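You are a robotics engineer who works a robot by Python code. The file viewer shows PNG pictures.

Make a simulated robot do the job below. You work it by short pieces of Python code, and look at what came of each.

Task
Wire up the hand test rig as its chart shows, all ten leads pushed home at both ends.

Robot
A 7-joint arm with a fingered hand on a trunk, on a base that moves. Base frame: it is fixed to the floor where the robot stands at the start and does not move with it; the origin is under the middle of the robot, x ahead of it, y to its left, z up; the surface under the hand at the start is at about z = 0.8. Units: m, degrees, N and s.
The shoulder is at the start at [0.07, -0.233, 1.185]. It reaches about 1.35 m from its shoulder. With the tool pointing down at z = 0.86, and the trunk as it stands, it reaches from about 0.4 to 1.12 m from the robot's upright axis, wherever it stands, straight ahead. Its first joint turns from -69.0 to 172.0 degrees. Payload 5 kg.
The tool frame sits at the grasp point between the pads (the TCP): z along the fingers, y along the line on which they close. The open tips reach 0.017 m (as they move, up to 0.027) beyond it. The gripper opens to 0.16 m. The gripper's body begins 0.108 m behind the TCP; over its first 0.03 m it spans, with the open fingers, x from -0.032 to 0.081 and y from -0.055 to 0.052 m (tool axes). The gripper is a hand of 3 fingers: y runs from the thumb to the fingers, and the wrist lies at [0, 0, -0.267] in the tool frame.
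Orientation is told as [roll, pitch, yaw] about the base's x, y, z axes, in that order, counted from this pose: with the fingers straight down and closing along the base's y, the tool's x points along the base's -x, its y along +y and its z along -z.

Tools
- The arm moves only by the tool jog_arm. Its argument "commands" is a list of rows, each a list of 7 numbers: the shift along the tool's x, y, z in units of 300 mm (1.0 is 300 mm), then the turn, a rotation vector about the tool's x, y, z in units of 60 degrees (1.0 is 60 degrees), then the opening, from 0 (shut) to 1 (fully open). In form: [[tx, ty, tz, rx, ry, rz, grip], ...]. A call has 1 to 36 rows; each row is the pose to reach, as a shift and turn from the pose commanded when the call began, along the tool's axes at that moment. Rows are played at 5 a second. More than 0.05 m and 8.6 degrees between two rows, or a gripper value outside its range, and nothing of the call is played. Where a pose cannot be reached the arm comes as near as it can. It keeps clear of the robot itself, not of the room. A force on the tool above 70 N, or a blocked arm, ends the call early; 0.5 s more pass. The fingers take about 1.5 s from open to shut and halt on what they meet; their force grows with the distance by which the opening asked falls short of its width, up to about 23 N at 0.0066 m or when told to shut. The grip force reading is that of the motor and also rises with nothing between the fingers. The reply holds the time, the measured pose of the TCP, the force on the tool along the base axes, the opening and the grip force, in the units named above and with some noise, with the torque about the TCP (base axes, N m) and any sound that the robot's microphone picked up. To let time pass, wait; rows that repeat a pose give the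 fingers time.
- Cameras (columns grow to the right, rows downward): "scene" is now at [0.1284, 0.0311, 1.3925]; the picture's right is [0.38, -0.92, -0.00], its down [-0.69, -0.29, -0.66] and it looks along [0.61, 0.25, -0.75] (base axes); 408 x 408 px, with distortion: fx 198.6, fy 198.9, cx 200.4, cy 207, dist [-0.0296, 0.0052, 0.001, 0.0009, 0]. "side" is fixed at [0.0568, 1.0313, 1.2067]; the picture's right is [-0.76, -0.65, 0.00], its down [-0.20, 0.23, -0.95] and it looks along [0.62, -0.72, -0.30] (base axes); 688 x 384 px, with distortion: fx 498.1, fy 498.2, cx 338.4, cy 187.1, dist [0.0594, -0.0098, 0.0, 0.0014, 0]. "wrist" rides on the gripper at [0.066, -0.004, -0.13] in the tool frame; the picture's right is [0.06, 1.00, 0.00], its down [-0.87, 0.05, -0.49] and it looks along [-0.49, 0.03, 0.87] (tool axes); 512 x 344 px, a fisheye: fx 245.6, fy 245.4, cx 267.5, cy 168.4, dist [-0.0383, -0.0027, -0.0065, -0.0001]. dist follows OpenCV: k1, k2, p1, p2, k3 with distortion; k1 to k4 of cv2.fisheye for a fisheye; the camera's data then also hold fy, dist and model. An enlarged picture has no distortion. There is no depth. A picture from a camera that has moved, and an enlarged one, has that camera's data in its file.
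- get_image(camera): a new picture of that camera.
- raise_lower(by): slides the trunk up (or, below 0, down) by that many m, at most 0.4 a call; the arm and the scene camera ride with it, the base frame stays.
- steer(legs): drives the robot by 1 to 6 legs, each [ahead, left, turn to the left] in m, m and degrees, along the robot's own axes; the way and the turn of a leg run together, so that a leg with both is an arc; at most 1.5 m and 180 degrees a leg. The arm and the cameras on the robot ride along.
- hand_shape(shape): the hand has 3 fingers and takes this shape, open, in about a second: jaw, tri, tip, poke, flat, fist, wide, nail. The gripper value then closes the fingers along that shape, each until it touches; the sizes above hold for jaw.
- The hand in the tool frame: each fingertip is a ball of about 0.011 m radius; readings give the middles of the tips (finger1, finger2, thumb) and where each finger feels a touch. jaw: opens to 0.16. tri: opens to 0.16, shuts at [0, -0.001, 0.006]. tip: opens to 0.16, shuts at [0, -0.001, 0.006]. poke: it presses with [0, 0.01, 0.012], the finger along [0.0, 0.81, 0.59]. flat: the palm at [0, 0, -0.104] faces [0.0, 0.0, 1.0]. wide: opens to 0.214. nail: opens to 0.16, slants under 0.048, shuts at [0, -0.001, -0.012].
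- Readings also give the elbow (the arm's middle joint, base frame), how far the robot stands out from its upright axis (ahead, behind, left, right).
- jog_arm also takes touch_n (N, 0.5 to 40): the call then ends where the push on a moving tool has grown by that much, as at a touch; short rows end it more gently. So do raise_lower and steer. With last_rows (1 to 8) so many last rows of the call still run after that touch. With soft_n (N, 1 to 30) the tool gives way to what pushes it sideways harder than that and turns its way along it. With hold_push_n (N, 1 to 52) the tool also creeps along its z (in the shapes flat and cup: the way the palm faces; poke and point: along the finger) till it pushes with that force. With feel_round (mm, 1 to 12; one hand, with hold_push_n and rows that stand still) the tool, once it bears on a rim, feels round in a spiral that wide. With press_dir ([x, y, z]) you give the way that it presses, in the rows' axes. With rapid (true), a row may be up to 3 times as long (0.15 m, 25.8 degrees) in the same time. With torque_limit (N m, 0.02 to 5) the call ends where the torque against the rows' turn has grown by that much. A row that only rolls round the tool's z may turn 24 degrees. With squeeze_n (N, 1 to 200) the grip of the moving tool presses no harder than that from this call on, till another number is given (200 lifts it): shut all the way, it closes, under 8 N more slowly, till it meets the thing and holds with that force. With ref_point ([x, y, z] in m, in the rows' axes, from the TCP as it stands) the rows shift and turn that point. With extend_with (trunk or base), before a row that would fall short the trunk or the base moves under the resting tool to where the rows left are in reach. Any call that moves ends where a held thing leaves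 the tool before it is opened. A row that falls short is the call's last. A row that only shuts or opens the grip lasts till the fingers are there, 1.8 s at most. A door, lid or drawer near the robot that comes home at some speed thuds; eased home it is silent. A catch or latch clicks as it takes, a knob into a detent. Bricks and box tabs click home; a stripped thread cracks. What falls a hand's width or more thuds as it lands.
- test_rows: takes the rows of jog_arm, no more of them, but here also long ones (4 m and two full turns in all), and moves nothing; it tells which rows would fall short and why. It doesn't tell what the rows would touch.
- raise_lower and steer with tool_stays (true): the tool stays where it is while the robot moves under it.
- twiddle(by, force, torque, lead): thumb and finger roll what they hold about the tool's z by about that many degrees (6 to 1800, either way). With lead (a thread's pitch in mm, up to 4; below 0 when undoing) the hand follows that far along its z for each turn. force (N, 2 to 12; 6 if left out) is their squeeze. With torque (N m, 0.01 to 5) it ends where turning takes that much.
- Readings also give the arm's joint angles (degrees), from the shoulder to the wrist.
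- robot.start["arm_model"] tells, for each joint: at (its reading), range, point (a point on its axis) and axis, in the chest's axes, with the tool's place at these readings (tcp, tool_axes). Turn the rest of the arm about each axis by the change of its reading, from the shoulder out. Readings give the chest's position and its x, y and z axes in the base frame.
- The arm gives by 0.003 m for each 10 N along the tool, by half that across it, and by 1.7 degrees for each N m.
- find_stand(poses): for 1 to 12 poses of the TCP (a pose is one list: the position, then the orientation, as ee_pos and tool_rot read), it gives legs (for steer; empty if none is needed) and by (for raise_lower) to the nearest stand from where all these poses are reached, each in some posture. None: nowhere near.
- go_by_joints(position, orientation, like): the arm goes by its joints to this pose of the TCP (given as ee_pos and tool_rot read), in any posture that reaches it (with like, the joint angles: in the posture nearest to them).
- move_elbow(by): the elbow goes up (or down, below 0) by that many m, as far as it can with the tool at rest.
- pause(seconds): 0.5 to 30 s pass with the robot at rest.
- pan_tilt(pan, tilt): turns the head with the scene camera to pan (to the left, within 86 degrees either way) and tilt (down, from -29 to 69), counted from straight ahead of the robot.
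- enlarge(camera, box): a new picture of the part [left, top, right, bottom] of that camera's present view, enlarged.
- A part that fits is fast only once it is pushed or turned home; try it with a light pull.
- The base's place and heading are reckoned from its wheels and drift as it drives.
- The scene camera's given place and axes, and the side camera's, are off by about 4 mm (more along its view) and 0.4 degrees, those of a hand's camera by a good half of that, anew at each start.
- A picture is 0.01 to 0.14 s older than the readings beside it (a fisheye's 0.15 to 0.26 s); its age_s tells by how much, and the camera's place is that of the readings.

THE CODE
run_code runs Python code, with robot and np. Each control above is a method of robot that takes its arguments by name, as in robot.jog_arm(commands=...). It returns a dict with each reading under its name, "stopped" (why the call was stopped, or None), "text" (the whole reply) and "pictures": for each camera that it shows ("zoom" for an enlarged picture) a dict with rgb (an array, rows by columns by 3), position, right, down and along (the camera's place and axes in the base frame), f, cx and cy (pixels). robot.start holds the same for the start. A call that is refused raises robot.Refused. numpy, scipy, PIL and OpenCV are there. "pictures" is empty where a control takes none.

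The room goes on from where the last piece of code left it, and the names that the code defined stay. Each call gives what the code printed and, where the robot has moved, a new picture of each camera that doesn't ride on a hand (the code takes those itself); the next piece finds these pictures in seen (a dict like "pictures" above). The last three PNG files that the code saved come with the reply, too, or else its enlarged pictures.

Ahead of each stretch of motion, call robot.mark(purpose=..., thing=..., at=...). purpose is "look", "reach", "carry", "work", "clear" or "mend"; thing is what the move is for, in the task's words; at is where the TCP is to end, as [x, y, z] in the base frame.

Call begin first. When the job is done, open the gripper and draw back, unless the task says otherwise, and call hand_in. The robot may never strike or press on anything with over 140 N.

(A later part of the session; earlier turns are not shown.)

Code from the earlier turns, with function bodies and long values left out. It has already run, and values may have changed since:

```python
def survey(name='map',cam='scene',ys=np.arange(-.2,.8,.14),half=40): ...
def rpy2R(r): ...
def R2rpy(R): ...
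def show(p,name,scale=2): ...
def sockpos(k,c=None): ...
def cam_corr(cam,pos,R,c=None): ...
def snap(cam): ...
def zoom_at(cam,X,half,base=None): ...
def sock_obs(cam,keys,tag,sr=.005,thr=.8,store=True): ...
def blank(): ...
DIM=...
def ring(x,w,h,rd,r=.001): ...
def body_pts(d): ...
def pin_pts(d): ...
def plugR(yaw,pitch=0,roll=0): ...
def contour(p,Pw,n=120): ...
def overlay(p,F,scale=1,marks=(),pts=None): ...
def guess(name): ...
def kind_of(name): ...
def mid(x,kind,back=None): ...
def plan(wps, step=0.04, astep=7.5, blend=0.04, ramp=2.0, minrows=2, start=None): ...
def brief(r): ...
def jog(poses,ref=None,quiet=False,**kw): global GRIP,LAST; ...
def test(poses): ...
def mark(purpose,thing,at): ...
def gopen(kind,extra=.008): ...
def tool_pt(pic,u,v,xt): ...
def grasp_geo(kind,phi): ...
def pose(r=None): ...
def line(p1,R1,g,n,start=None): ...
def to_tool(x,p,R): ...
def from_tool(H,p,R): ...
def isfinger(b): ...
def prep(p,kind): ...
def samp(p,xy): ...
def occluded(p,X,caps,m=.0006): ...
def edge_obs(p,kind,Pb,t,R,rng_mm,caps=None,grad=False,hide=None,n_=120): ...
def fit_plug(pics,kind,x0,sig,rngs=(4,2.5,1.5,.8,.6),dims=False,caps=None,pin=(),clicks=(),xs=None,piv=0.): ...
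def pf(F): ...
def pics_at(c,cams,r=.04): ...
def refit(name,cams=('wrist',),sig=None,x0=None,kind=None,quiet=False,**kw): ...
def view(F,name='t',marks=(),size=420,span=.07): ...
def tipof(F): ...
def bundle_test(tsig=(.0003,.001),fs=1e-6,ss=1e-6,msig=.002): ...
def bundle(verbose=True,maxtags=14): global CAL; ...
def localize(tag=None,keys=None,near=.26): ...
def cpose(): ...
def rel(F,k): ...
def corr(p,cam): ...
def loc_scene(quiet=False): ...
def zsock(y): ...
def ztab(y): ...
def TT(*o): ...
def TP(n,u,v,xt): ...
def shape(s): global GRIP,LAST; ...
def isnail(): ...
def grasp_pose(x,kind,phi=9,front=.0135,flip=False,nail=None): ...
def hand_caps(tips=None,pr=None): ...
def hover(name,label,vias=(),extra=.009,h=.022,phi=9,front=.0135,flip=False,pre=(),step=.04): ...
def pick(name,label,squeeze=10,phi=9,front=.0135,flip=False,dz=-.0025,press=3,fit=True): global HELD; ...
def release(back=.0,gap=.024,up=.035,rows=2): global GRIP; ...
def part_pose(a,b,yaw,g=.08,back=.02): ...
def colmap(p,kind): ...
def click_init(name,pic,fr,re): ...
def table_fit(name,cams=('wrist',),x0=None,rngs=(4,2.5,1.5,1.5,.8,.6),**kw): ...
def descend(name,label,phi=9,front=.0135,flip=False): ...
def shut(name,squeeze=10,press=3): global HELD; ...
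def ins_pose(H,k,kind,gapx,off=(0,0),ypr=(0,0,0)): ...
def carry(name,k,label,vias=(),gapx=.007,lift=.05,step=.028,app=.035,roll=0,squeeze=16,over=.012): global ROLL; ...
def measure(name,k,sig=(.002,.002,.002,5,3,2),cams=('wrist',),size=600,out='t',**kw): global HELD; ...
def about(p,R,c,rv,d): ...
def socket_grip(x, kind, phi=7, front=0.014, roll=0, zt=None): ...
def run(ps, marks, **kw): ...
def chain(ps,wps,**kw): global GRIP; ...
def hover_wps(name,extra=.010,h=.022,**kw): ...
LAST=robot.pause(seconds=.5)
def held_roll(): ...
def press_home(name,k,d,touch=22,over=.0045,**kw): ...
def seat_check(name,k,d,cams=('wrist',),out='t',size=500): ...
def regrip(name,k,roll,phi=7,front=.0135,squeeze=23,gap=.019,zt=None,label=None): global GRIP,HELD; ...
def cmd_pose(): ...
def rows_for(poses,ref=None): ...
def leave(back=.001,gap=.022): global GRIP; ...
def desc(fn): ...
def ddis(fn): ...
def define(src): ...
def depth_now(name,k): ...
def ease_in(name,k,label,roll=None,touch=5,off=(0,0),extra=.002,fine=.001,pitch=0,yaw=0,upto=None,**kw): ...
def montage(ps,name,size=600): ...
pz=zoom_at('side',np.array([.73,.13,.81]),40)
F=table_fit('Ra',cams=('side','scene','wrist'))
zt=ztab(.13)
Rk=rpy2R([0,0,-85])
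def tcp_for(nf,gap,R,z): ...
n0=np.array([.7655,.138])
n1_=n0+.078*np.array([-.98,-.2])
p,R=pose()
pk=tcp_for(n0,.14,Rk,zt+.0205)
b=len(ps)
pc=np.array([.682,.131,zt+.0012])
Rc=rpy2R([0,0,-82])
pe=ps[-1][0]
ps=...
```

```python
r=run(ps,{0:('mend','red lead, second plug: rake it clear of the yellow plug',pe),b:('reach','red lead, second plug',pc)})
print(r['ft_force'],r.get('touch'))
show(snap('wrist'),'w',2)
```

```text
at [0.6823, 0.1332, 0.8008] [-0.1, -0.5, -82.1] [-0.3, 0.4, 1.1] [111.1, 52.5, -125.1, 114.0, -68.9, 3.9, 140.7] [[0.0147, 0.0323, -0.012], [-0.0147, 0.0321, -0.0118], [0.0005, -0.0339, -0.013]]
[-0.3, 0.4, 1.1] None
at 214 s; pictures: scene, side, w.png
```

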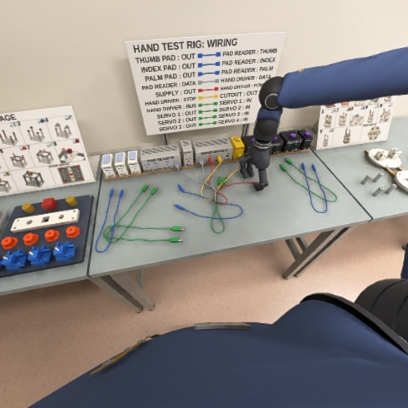

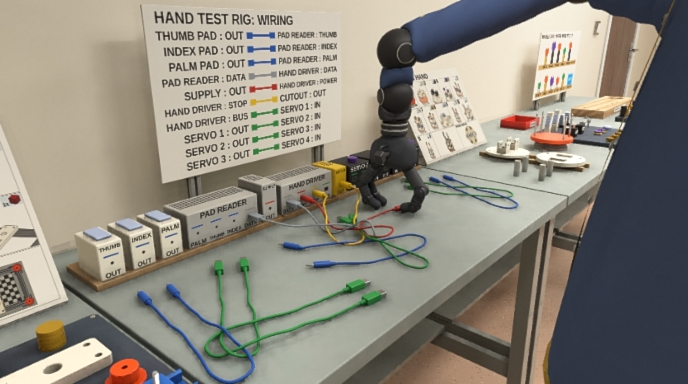

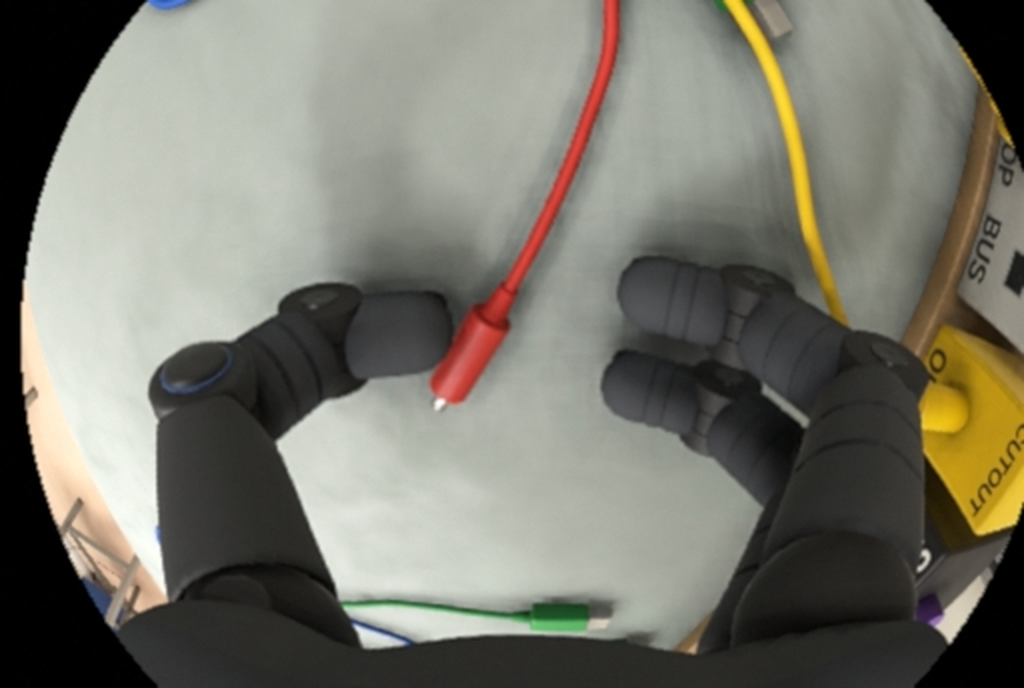

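```python
define('''
def color_init(name,cam='wrist',near=None,r=.06):
    # rough pose of a plug on the bench from its colour blob
    k=kind_of(name); b=snap(cam); P=zoom_at(cam,near,min(150,r*b['f']/np.linalg.norm(near-b['position'])),base=b)
    im=np.asarray(P['rgb']).astype(float); R_,G_,B_=im[...,0],im[...,1],im[...,2]
    m={'r':(R_>1.6*G_)&(R_>70),'b':(B_>1.5*R_)&(B_>1.2*G_),'g':(G_>1.35*R_)&(G_>1.15*B_)}[k].astype('uint8')
    px=P['f']/np.linalg.norm(near-P['position']); n=int(px*.0085)|1
    m=cv2.morphologyEx(m,cv2.MORPH_OPEN,cv2.getStructuringElement(cv2.MORPH_ELLIPSE,(n,n)))
    N,lab,st,cen=cv2.connectedComponentsWithStats(m); u0=proj(P,near)[0]
    i=1+np.argmin(np.linalg.norm(cen[1:]-u0,axis=1)); v,u=np.nonzero(lab==i); z=ztab(near[1])+DIM[k]['h']*.55
    X=np.array([onz(P,a,c,z) for a,c in zip(u[::7],v[::7])])[:,:2]; c=X.mean(0); d=np.linalg.svd(X-c,full_matrices=False)[2][0]
    y0=np.radians(FIT[name]['x'][3]); d*=np.sign(d@[np.cos(y0),np.sin(y0)]); f=c+d*DIM[k]['L']/2
    FIT[name]={'x':np.r_[f,ztab(f[1])+DIM[k]['h']/2,np.degrees(np.arctan2(d[1],d[0])),0,0]}; return FIT[name]['x']
''')
import time
for i in range(3):
    print(color_init('Ra',near=np.array([.68,.12,.805]))); time.sleep(1.2)
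show(snap('wrist'),'w',2)
```

```text
[   0.6604    0.1057    0.8051 -108.4008    0.        0.    ]
[   0.6603    0.1055    0.8051 -108.367     0.        0.    ]
[   0.6606    0.1059    0.8051 -107.7828    0.        0.    ]
at 214 s; pictures: w.png
```

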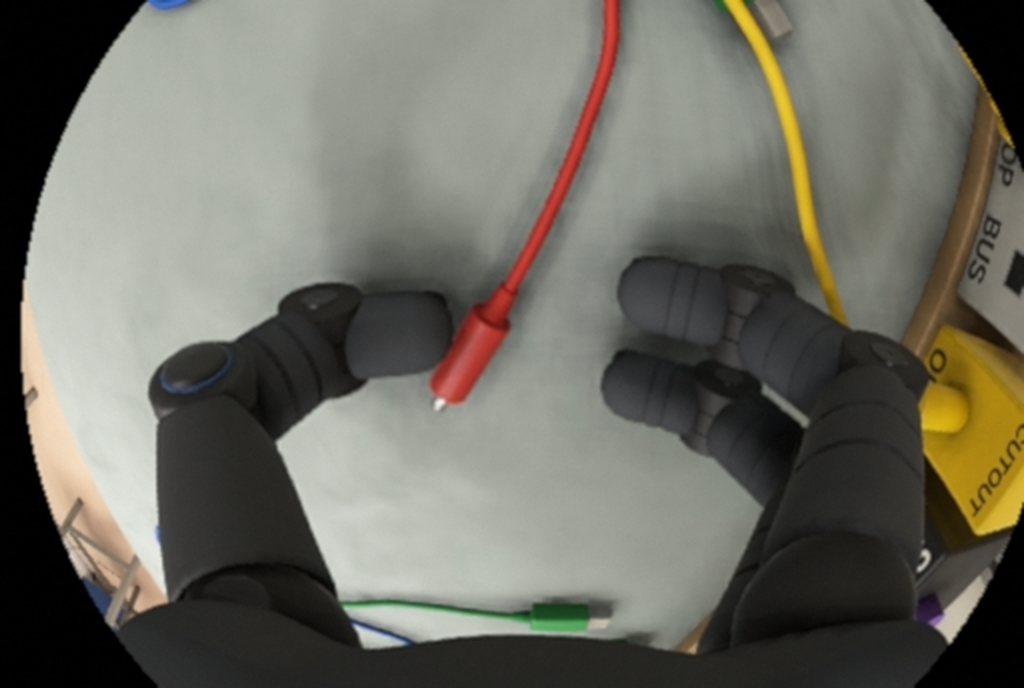

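```python
localize(near=.35)
F=table_fit('Ra'); 
pg,Rg,gap=grasp_pose(F['x'],'r',phi=9,front=.0135); print(pg,R2rpy(Rg),gap)
p,R=pose(); g=(gap+.011)/.16
ps=[(p+(pg-p)*[.4,.4,0]+[0,0,.002],rpy2R([0,0,-88]),.037/.16),(p+(pg-p)*[.8,.8,0]+[0,0,.002],rpy2R([0,0,-94]),.028/.16),(pg+[0,0,.003],Rg,g),(pg+[0,0,.001],Rg,g),(pg+[0,0,-.001],Rg,g),(pg+[0,0,-.003],Rg,g),(pg+[0,0,-.005],Rg,g)]
print(test(ps)); mark('reach','red lead, second plug',pg)
r=jog(ps,touch_n=3)
localize(near=.35); x0=F['x'].copy()
F=table_fit('Ra',x0=x0); view(F,'t',size=600); print(to_tool(F['x'],*pose())[0]*1e3)
```

```text
no sockets seen
Ra x [0.6598 0.1045 0.8052] ypr [-109.2    0.     0. ] sd [0.05 0.12 0.16 0.15 0.1  0.2 ] n [(0, 0, 84)] rms 0.37 dims [30.2 13.  13. ] pl 8.9
[0.6677 0.1292 0.7986] [   0.        0.     -100.1653] 0.00965119652943542
every row is in reach
fingertips at the last pose, as now bent (base frame): [[0.7, 0.139, 0.807], [0.694, 0.11, 0.807], [0.632, 0.136, 0.808]]
  ee_pos: [0.6663, 0.1322, 0.7987] | tool_rot: [0.0, 0.1, -100.5] | ft_force: [-0.3, 1.5, 1.6] | torque: [-0.01, 0.01, 0.01] | finger_gap: 0.0197 | grasp_force: 0.1 | fingertips: [[0.0151, 0.0216, -0.0119], [-0.0146, 0.0196, -0.0127], [-0.0001, -0.0224, -0.0132]] | touch: [[0.015, 0.0208, -0.0008], [-0.0158, 0.0176, -0.0011], [0.0005, -0.0221, -0.0009]] | joint angles: [110.3, 54.5, -123.9, 116.0, -69.7, 2.9, 159.3] | joints allow a turn about the tool's z of: [10.0, -330.0] | stopped in row 7: the force on the tool changed by as much as was asked; the commanded pose now lies on the row's line, as far along as the tool got
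loc ['S2I'] [-0.8 -0.3 -1.2] [ 0.03  0.08 -0.04] res 0.03
Ra x [0.659 0.104 0.805] ypr [-109.2    0.    -0. ] sd [0.04 0.12 0.15 0.13 0.1  0.2 ] n [(0, 0, 108)] rms 0.57 dims [30.2 13.  13. ] pl 8.9
[-25.2141  -2.3668  -6.6053]
at 216 s; pictures: scene, side, t.png
```

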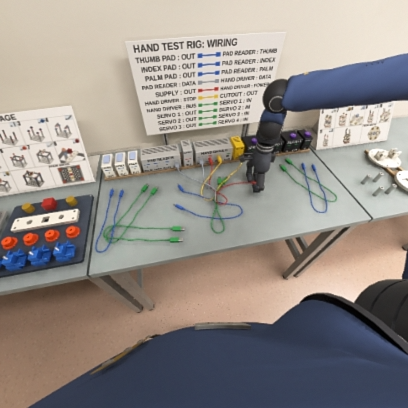

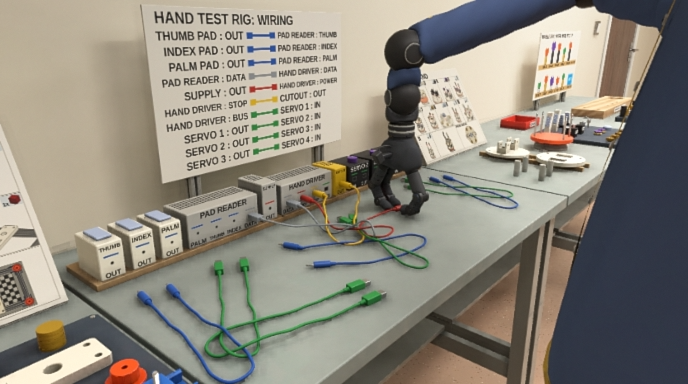

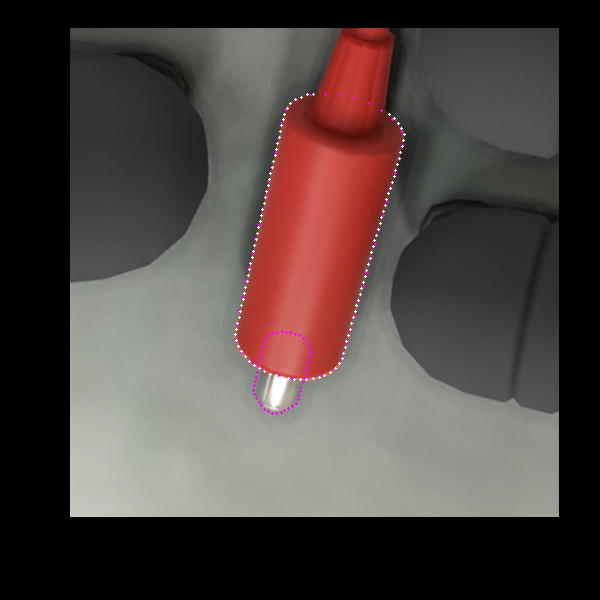

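```python
define('''
def shut2(name,want=.0285,squeeze=12,press=3,lat=True):
    global HELD,GRIP
    p,R=pose(); h=to_tool(FIT[name]['x'],p,R)[0]; dx=want+h[0]; k=kind_of(name)
    rows=[]
    if abs(dx)>.0012: rows.append([dx/.3,0,0,0,0,0,GRIP])
    else: dx=0
    rows+=[[dx/.3,0,0,0,0,0,0.]]*2
    r=robot.jog_arm(commands=rows,squeeze_n=squeeze,hold_push_n=press); LAST.clear(); LAST.update(r); GRIP=0
    print({q:r.get(q) for q in ('ee_pos','ft_force','finger_gap','grasp_force','fingertips','touch','stopped')})
    localize(near=.35); p,R=pose()
    F=refit(name,('wrist',),x0=FIT[name]['x'],sig=(.003,.003,.002,8,1.5,.1 if DIM[k]['rd'] else 3),pin=PIN[k],rngs=(3,2.5,1.5,1.5,.8,.6))
    x=F['x'].copy()
    if DIM[k]['rd']: x[5]=0
    HELD=to_tool(x,p,R); print('in tool',HELD[0]*1e3,'yaw',round(R2rpy(R)[2]-x[3],1)); view(F,'t',size=600); return F
''')
print(type(LAST)); ddis('jog'); ddis('cpose')
F=shut2('Ra',want=.028,squeeze=12)
```

```text
<class 'dict'>
jog : rows_for load_fast_load_fast:poses, ref call:2 =>rows robot .jog_arm () 'commands' rows build_map:1 kw dict_merge:1 call_function_ex:1 store_fast_load_fast:r, r store_global:LAST rows -1 [] 6 [] store_global:GRIP quiet to_bool: pop_jump_if_true:to L1 brief r call:1 pop_top: r return_value:
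cpose : snap 'wrist' call:1 =>w Rot .from_matrix|self np .array|self w 'right' [] w 'down' [] w 'along' [] build_list:3 call:1 .T call:1 .as_matrix|self call:0 Rot .from_rotvec|self CAL 9 12 binary_slice: unary_negative: call:1 .as_matrix|self call:0 op@ =>Rc Rc RCT .T op@ =>R np .array|self w 'position' [] call:1 Rc CAL 6 9 binary_slice: op@ op- R CT op@ op- R build_tuple:2 return_value:
{'ee_pos': [0.6664, 0.1341, 0.7982], 'ft_force': [-0.5, -0.7, 1.0], 'finger_gap': 0.0062, 'grasp_force': 12.1, 'fingertips': [[0.015, 0.0123, -0.0123], [-0.0153, 0.0131, -0.0117], [0.0001, -0.0158, -0.0129]], 'touch': [[0.013, 0.0082, -0.005], [-0.0135, 0.0061, -0.0085], [-0.001, -0.0074, -0.0079]], 'stopped': None}
loc ['S2I', 'S2O'] [-0.2 -1.2  0.8] [-0.08 -0.03 -0.05] res 0.04
Ra x [0.657  0.1019 0.8017] ypr [-106.5   -0.2   -0. ] sd [0.12 0.49 0.6  0.38 1.38 0.1 ] n [(0, 0, 48)] rms 0.13 dims [30.2 13.  13. ] pl 8.9
in tool [-29.4563  -5.313   -4.1026] yaw 6.0
at 218 s; pictures: scene, side, t.png
```

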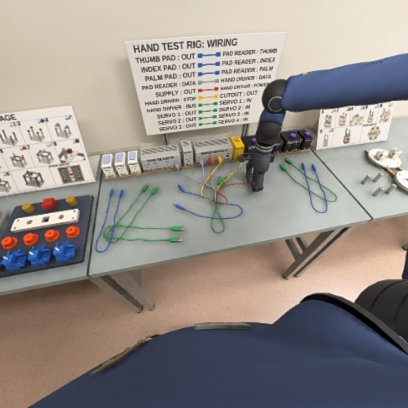

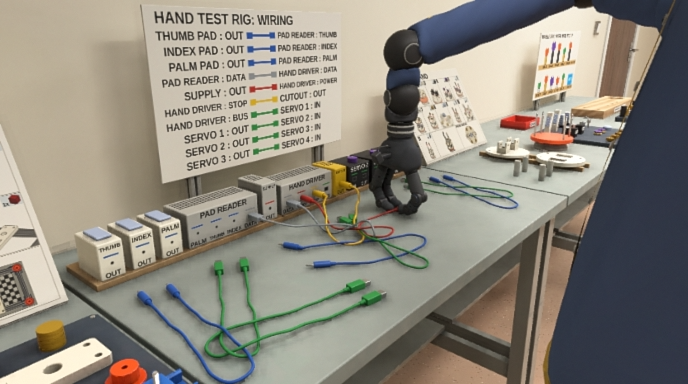

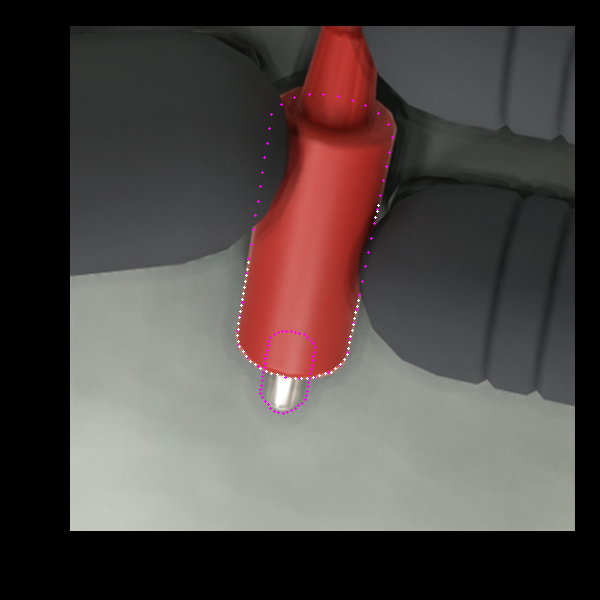

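```python
p,R=pose(); x0=F['x'].copy(); x0[2]=p[2]+.0066
F=refit('Ra',('wrist',),x0=x0,sig=(.003,.003,.0003,8,3,.1),rngs=(3,2.5,1.5,1.5,.8,.6)); x=F['x'].copy(); x[5]=0; HELD=to_tool(x,p,R); print(HELD[0]*1e3); view(F,'t',size=600)
for roll in (-5,-2.5,0,2.5):
    pi,Ri=ins_pose(HELD,'SUP','r',-.0089,ypr=(0,0,roll)); print(roll,pi,R2rpy(Ri),clear_of(pi,Ri,LAST['fingertips']))
ddis('carry'); ddis('held_roll')
```

```text
Ra x [0.6573 0.1036 0.8038] ypr [-106.4    0.8   -0. ] sd [0.1  0.29 0.28 0.5  2.33 0.1 ] n [(0, 0, 46)] rms 0.64 dims [30.2 13.  13. ] pl 8.9
[-27.7792  -5.305   -6.1644]
-5 [0.7965 0.383  0.8331] [-4.8506  1.3633  6.0567] {'R_DATA': np.float64(-3.3), 'D_DATA': np.float64(2.5)}
-2.5 [0.7965 0.3833 0.8331] [-2.3629  1.1102  6.1104] {'R_DATA': np.float64(-1.7), 'D_DATA': np.float64(1.0)}
0 [0.7965 0.3836 0.8332] [0.1244 0.8549 6.153 ] {'R_DATA': np.float64(-0.1), 'D_DATA': np.float64(-0.5)}
2.5 [0.7965 0.3838 0.8334] [2.6114 0.5981 6.1846] {'R_DATA': np.float64(1.7), 'D_DATA': np.float64(-1.9)}
carry : roll store_global:ROLL kind_of name call:1 =>kind pose call:0 unpack_sequence:2 store_fast_store_fast:p, R ins_pose HELD load_fast_load_fast:k, kind gapx (0, 0.001) 0 0 roll build_tuple:3 ('off', 'ypr') call_kw:6 unpack_sequence:2 store_fast_store_fast:pi, Ri plugR np .degrees|self CAL 3 [] call:1 call:1 None None build_slice:2 0 build_tuple:2 [] =>ex p 0 0 lift build_list:3 op+ R 0 build_tuple:3 build_list:1 =>W Slerp 0 1 build_list:2 Rot .from_matrix|self load_fast_load_fast:R, Ri build_list:2 call:1 call:2 =>sl W 0 [] 0 [] build_list:1 vias get_iter: load_fast_and_clear:v swap:2 build_list:0 swap:2 get_iter: for_iter:to L2 =>v np .array|self v float call:2 list_append:2 jump_backward:to L1 end_for: pop_top: swap:2 =>v op+ pi ex app op* op- 0 0 over build_list:3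 op+ build_list:1 op+ =>pts np .r_ 0 np .cumsum|self zip pts pts 1 None binary_slice: call:2 get_iter: load_fast_and_clear:a load_fast_and_clear:b swap:3 build_list:0 swap:2 get_iter: for_iter:to L4 unpack_sequence:2 =>a =>b np .linalg .norm|self b a op- call:1 list_append:2 jump_backward:to L3 end_for: pop_top: swap:3 =>b =>a call:1 build_tuple:2 [] =>cs zip pts 1 None binary_slice: cs 1 None binary_slice: call:2 get_iter: for_iter:to L6 unpack_sequence:2 =>q =>c W .append|self q sl c cs -1 [] op/ call:1 .as_matrix|self call:0 0 build_tuple:3 call:1 pop_top: jump_backward:to L5 end_for: pop_top: W pi ex app op* 0.5 op* op- Ri 0 build_tuple:3 load_fast_load_fast:pi, Ri 0 build_tuple:3 build_list:2 op+= =>W plan W step 0.025 3 ('step', 'blend', 'ramp') call_kw:4 =>ps ps ps -1 [] build_list:1 2 op* op+= =>ps len ps call:1 36 compare_op:bool(<=) pop_jump_if_true:to L7 load_assertion_error: len ps call:1 call:0 raise_varargs:1 test ps call:1 =>t t .startswith|self 'every row' call:1 to_bool: pop_jump_if_true:to L8 print t call:1 pop_top: Exception 'reach' call:1 raise_varargs:1 mark 'carry' load_fast_load_fast:label, pi call:3 pop_top: jog ps squeeze ('squeeze_n',) call_kw:2 =>r r return_value: swap:2 pop_top: swap:2 =>v reraise:0 swap:2 pop_top: swap:3 =>b =>a reraise:0
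held_roll : pose call:0 unpack_sequence:2 store_fast_store_fast:p, R from_tool HELD load_fast_load_fast:p, R call:3 5 [] return_value:
at 218 s; pictures: t.png
```

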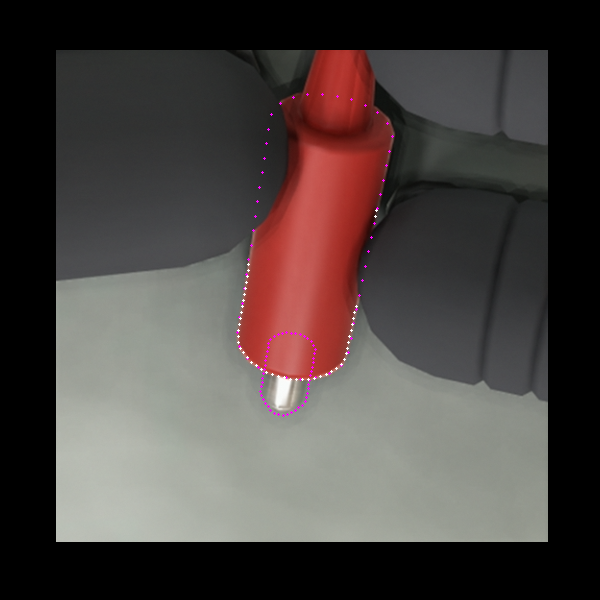

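```python
x0=F['x'].copy(); x0[2]=p[2]+.0065; x0[4]=0
Fc=refit('Ra',('wrist',),x0=x0,sig=(.003,.003,.00005,8,1,.1),rngs=(2,1.5,1,.8,.6),dims=[1e-4,.1,1e-4,1e-4]); print(Fc['dims'],to_tool(Fc['x'],p,R)[0]*1e3)
blank()
```

```text
Ra x [0.6573 0.1038 0.8042] ypr [-106.5   -0.2   -0. ] sd [0.06 0.11 0.05 0.37 0.96 0.1 ] n [(0, 0, 47)] rms 0.08 dims [30.2 12.7 12.7] pl 8.9
[0.0302 0.0127 0.0127] [-27.5477  -5.3525  -6.5298]
at 218 s; pictures: z.png
```

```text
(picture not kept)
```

```python
DIM['r']['w']=DIM['r']['h']=float(Fc['dims'][1])
x=Fc['x'].copy(); x[5]=0; HELD=to_tool(x,p,R)
r=carry('Ra','SUP','red lead, second plug to SUPPLY OUT',vias=[(0.675,0.21,0.89),(0.715,0.32,0.895)],squeeze=13,roll=-1,gapx=.006,app=.025,over=.018)
F=measure('Ra','SUP',sig=(.002,.002,.002,5,4,.1),cams=('wrist','scene'))
```

```text
ee_pos: [0.7813, 0.3864, 0.8326] | tool_rot: [-0.6, 0.0, 6.5] | ft_force: [-2.0, 0.4, 2.5] | mean force: [-2.7, -0.45, 2.32] | torque: [0.09, -0.05, 0.03] | finger_gap: 0.0031 | grasp_force: 12.9 | fingertips: [[0.0144, 0.0113, -0.0112], [-0.015, 0.0123, -0.0113], [0.0003, -0.0139, -0.0136]] | touch: [[0.0109, 0.0038, -0.0077], [-0.0142, 0.0039, -0.0091], [-0.0008, -0.0054, -0.0106]] | joint angles: [110.6, 24.4, -122.9, 100.8, -63.7, 13.5, 67.9] | joints allow a turn about the tool's z of: [110.0, -250.0]
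loc ['IX', 'PA', 'SUP', 'D_BUS'] [-0.3  0.1  0.2] [-0.01  0.    0.2 ] res 0.05
Ra x [0.8083 0.3845 0.8392] ypr [-1.6  0.8 -0.5] sd [0.41 0.06 0.38 0.33 1.66 0.1 ] n [(0, 0, 37), (1, 0, 30)] rms 0.18 dims [30.2 12.7 12.7] pl 8.9
tip-SUP [-7.53  3.01  0.32] mm, ypr [-1.9  0.8 -0.5] in tool [-26.8557  -5.5772  -7.1157]
at 223 s; pictures: scene, side, t.png
```

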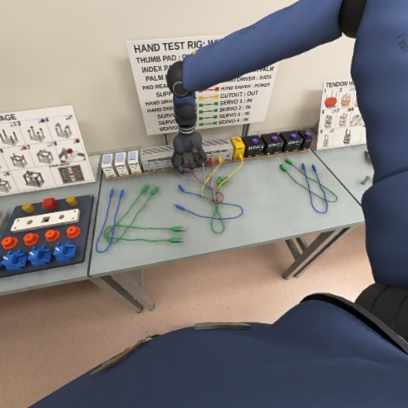

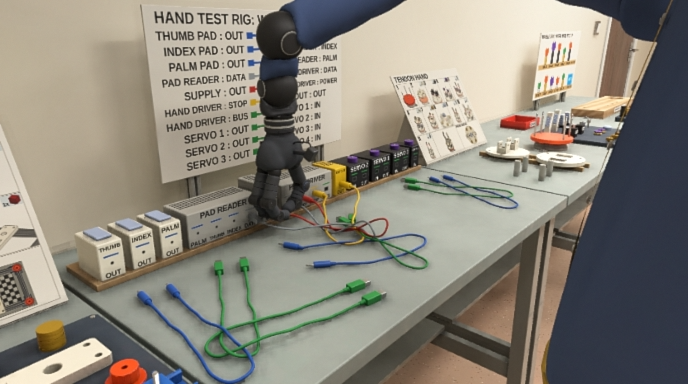

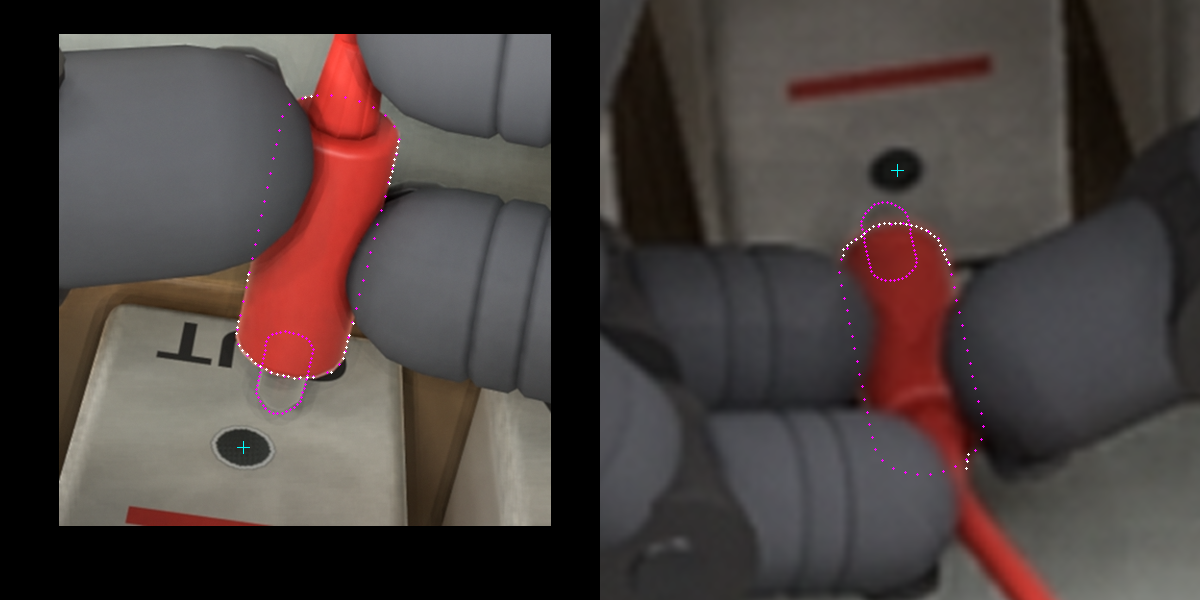

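```python
X=np.array([.785,.385,.845])
montage([zoom_at('side',X,45),zoom_at('scene',X,22)],'m',850); show(snap('wrist'),'w',2)
```

```text
at 223 s; pictures: m.png, w.png
```

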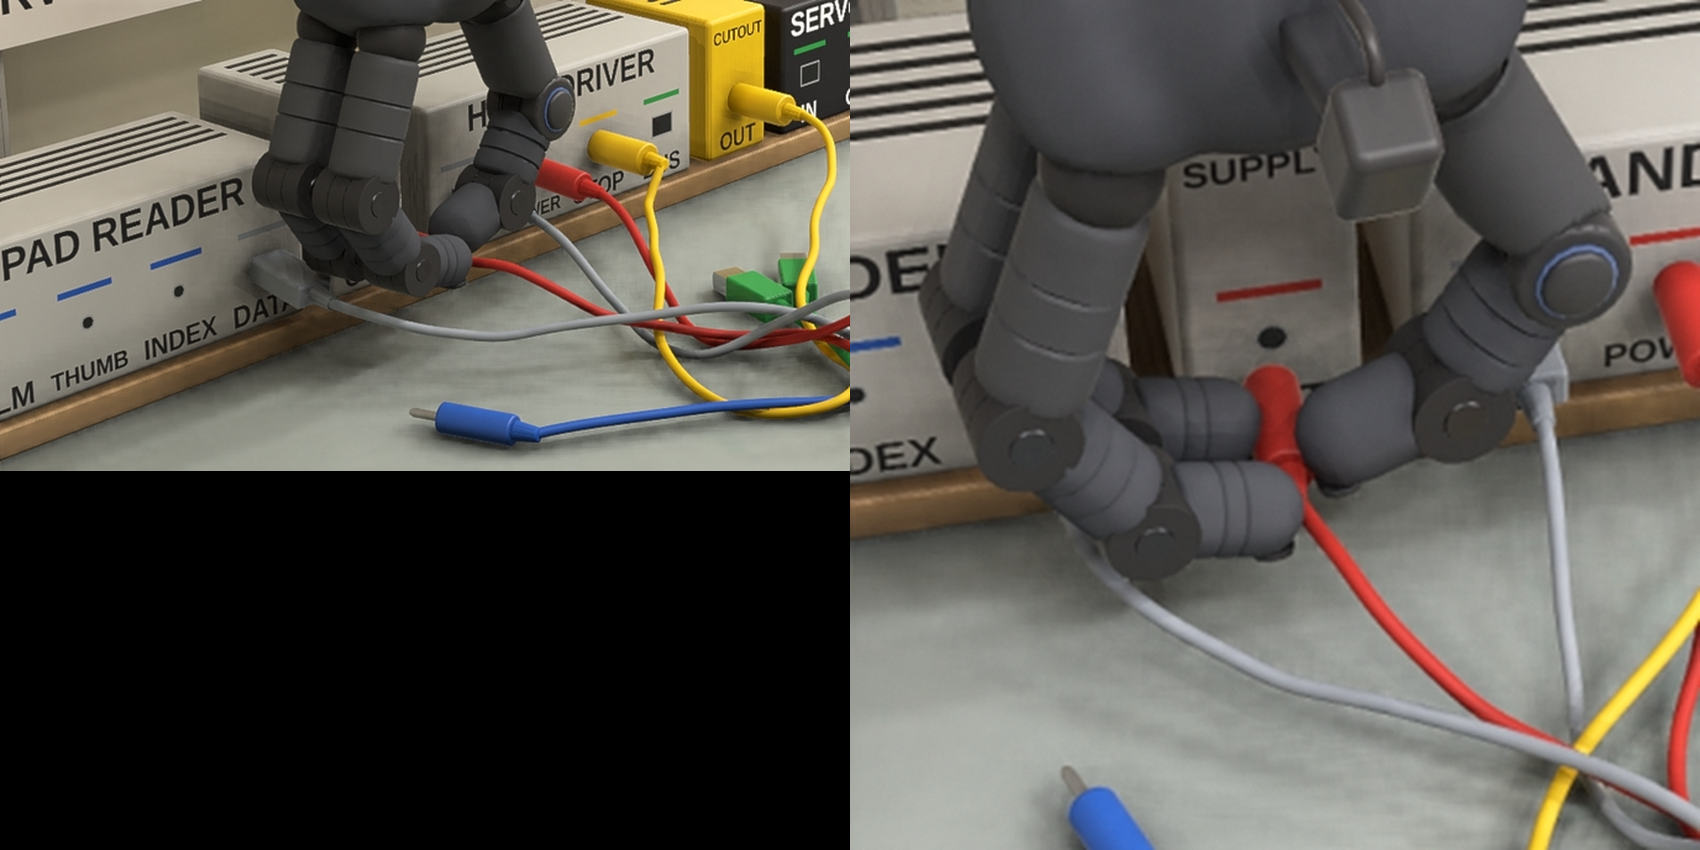

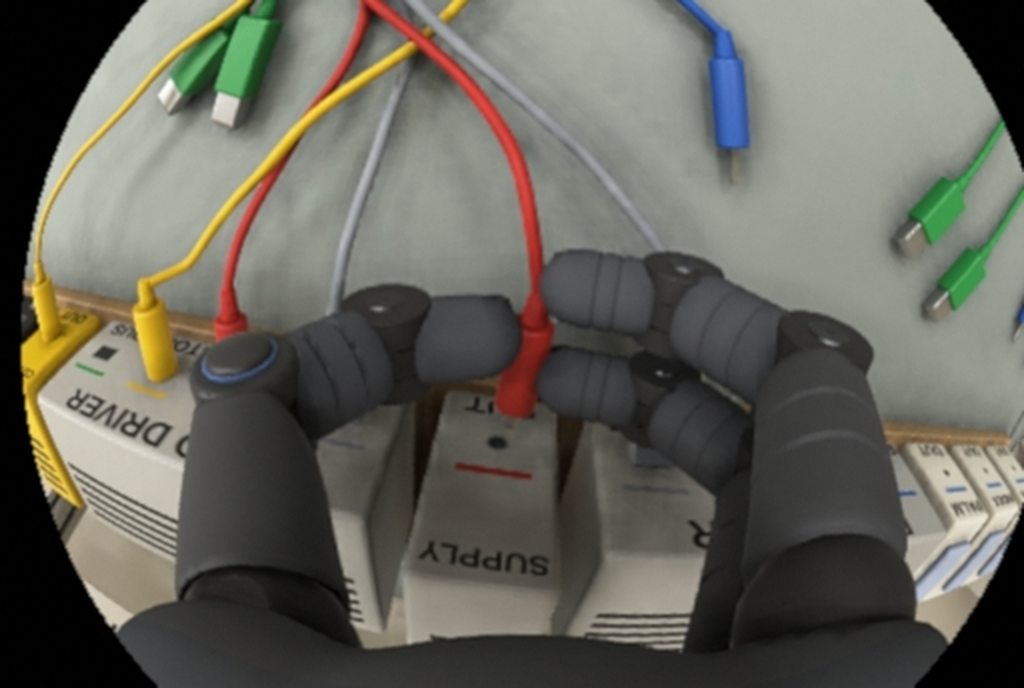

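```python
p,R=pose(); P=lambda g,off=(0,0):(*ins_pose(HELD,'SUP','r',-g,off,(-1,.5,.7)),0)
mark('work','red lead into SUPPLY OUT',P(.0089)[0])
ps=[P(-.0075,(.001,.0005)),P(-.005),P(-.003),P(-.0015),P(0),P(.001),P(.002),P(.0035),P(.005),P(.0065)]
r=jog(ps,ref=(p+np.array([2.7*.00026,0,-2.3*.0003]),R),touch_n=6)
d=depth_now('Ra','SUP'); print(d)
d=seat('Ra','SUP',d,cams=('wrist','scene'))
```

```text
ee_pos: [0.7909, 0.3829, 0.8331] | tool_rot: [0.3, 0.3, 7.5] | ft_force: [-2.8, -0.2, 1.1] | torque: [0.05, -0.02, 0.03] | finger_gap: 0.002 | grasp_force: 12.9 | fingertips: [[0.0144, 0.0113, -0.0112], [-0.015, 0.0123, -0.0113], [-0.0004, -0.0137, -0.0127]] | touch: [[0.0119, 0.0042, -0.0068], [-0.014, 0.004, -0.0089], [-0.0013, -0.0059, -0.0089]] | joint angles: [110.3, 24.7, -122.9, 99.1, -63.5, 14.6, 65.3] | joints allow a turn about the tool's z of: [110.0, -240.0] | stopped in row 10: the force on the tool changed by as much as was asked; the commanded pose now lies on the row's line, as far along as the tool got
0.004281659856826095
loc ['IX', 'PA', 'R_PA', 'D_BUS'] [-0.5 -0.3  0.7] [ 0.05 -0.    0.06] res 0.1
tip-SUP [ 4.34 -0.09  0.23] mm, ypr [0.  1.3 0. ] depth 4.3 of 8.9 in tool [-27.4512  -5.2108  -5.8019] rms 0.33
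at 225 s; pictures: scene, side, t.png
```

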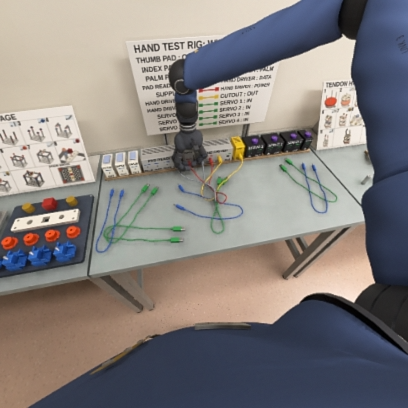

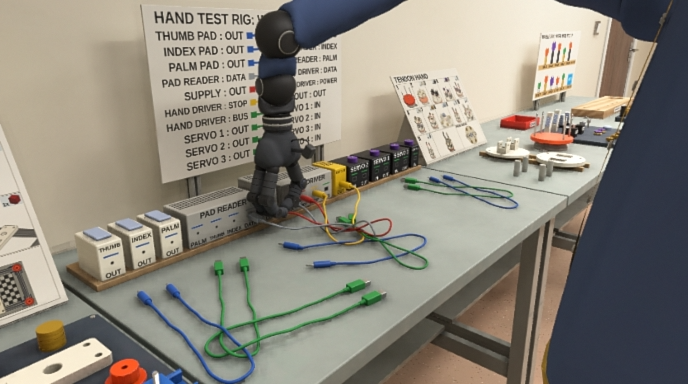

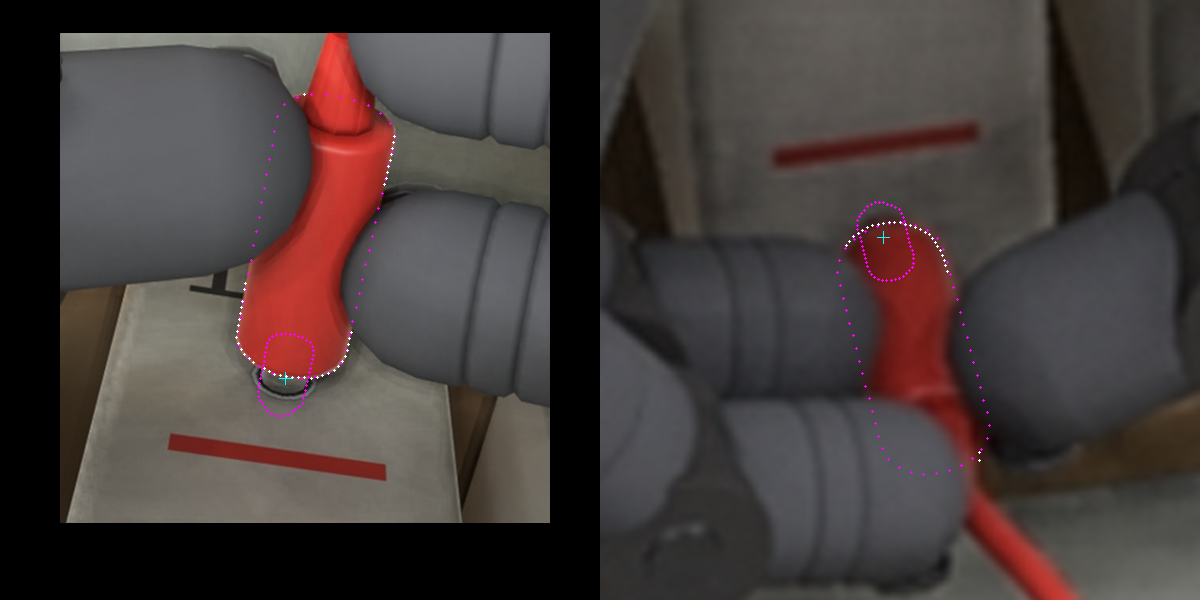

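```python
define('''
def press(name,k,d,touch=21,over=.0065,squeeze=23,dz=0):
    pl=DIM[kind_of(name)]['pl']; p,R=cmd_pose(); tot=pl-d+over; n=max(3,int(np.ceil(tot/.002)))
    ps=[(p,R,0)]+[(p+ex*tot*(i+1)/n+[0,0,dz*(i+1)/n],R,0) for i in range(n)]
    ps.append(ps[-1]); r=jog(ps,touch_n=touch,squeeze_n=squeeze); ok='snap' in r['text']
    if ok: PLUGGED.add(k)
    return ok
''')
ok=press('Ra','SUP',d); print(ok)
d=seat('Ra','SUP',.008,cams=('wrist','scene'))
```

```text
ee_pos: [0.7982, 0.3832, 0.8341] | tool_rot: [0.4, 0.4, 7.5] | ft_force: [-18.4, -1.9, 1.2] | torque: [0.1, -0.1, -0.02] | finger_gap: 0.0006 | grasp_force: 22.9 | fingertips: [[0.0146, 0.0097, -0.0118], [-0.0158, 0.0113, -0.0113], [-0.0004, -0.0137, -0.0127]] | touch: [[0.0118, 0.0033, -0.0065], [-0.0141, 0.0036, -0.0081], [-0.0016, -0.0058, -0.0072]] | joint angles: [110.0, 24.3, -122.8, 97.7, -63.7, 15.2, 64.3] | joints allow a turn about the tool's z of: [110.0, -240.0] | heard: snap
True
loc ['IX', 'PA', 'R_PA', 'D_BUS'] [-0.4  0.1 -0.8] [0.12 0.04 0.04] res 0.08
tip-SUP [10.01  0.07  0.26] mm, ypr [-0.7  1.5  0. ] depth 10.0 of 8.9 in tool [-26.9113  -5.4006  -5.67  ] rms 0.1
at 227 s; pictures: scene, side, t.png
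```

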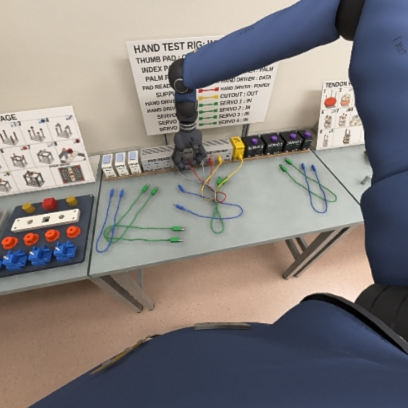

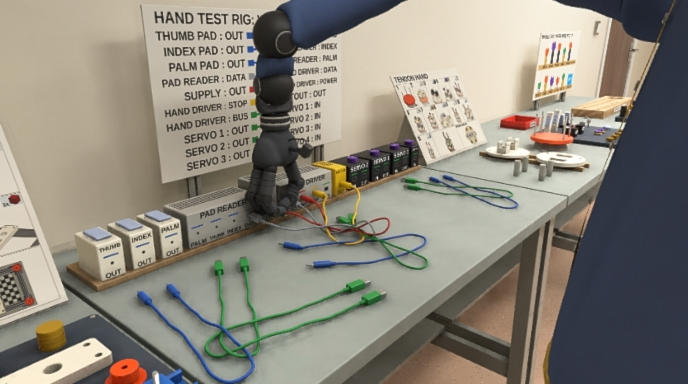

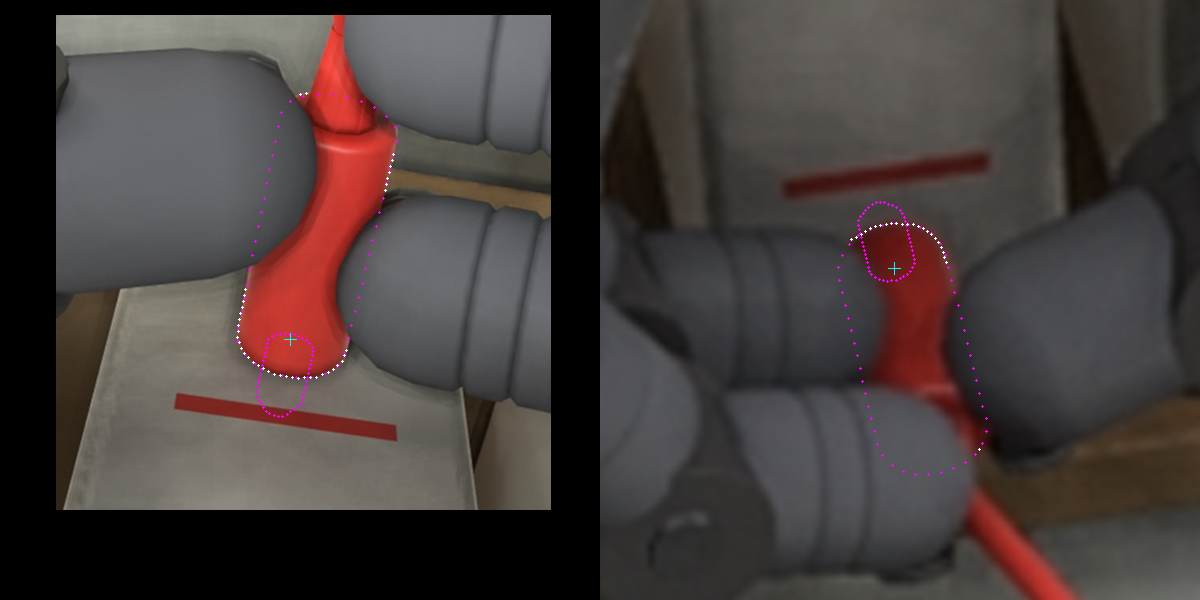

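```python
survey(ys=np.arange(-.15,.8,.14))
b=snap('scene')
montage([zoom_at('scene',np.array([.535,.69,.80]),24,base=b),zoom_at('side',np.array([.535,.69,.80]),75)],'k',900)
montage([zoom_at('scene',np.array([.61,.31,.80]),24,base=b),zoom_at('side',np.array([.61,.31,.80]),55)],'k2',900)
```

```text
at 227 s; pictures: map.png, k.png, k2.png
```

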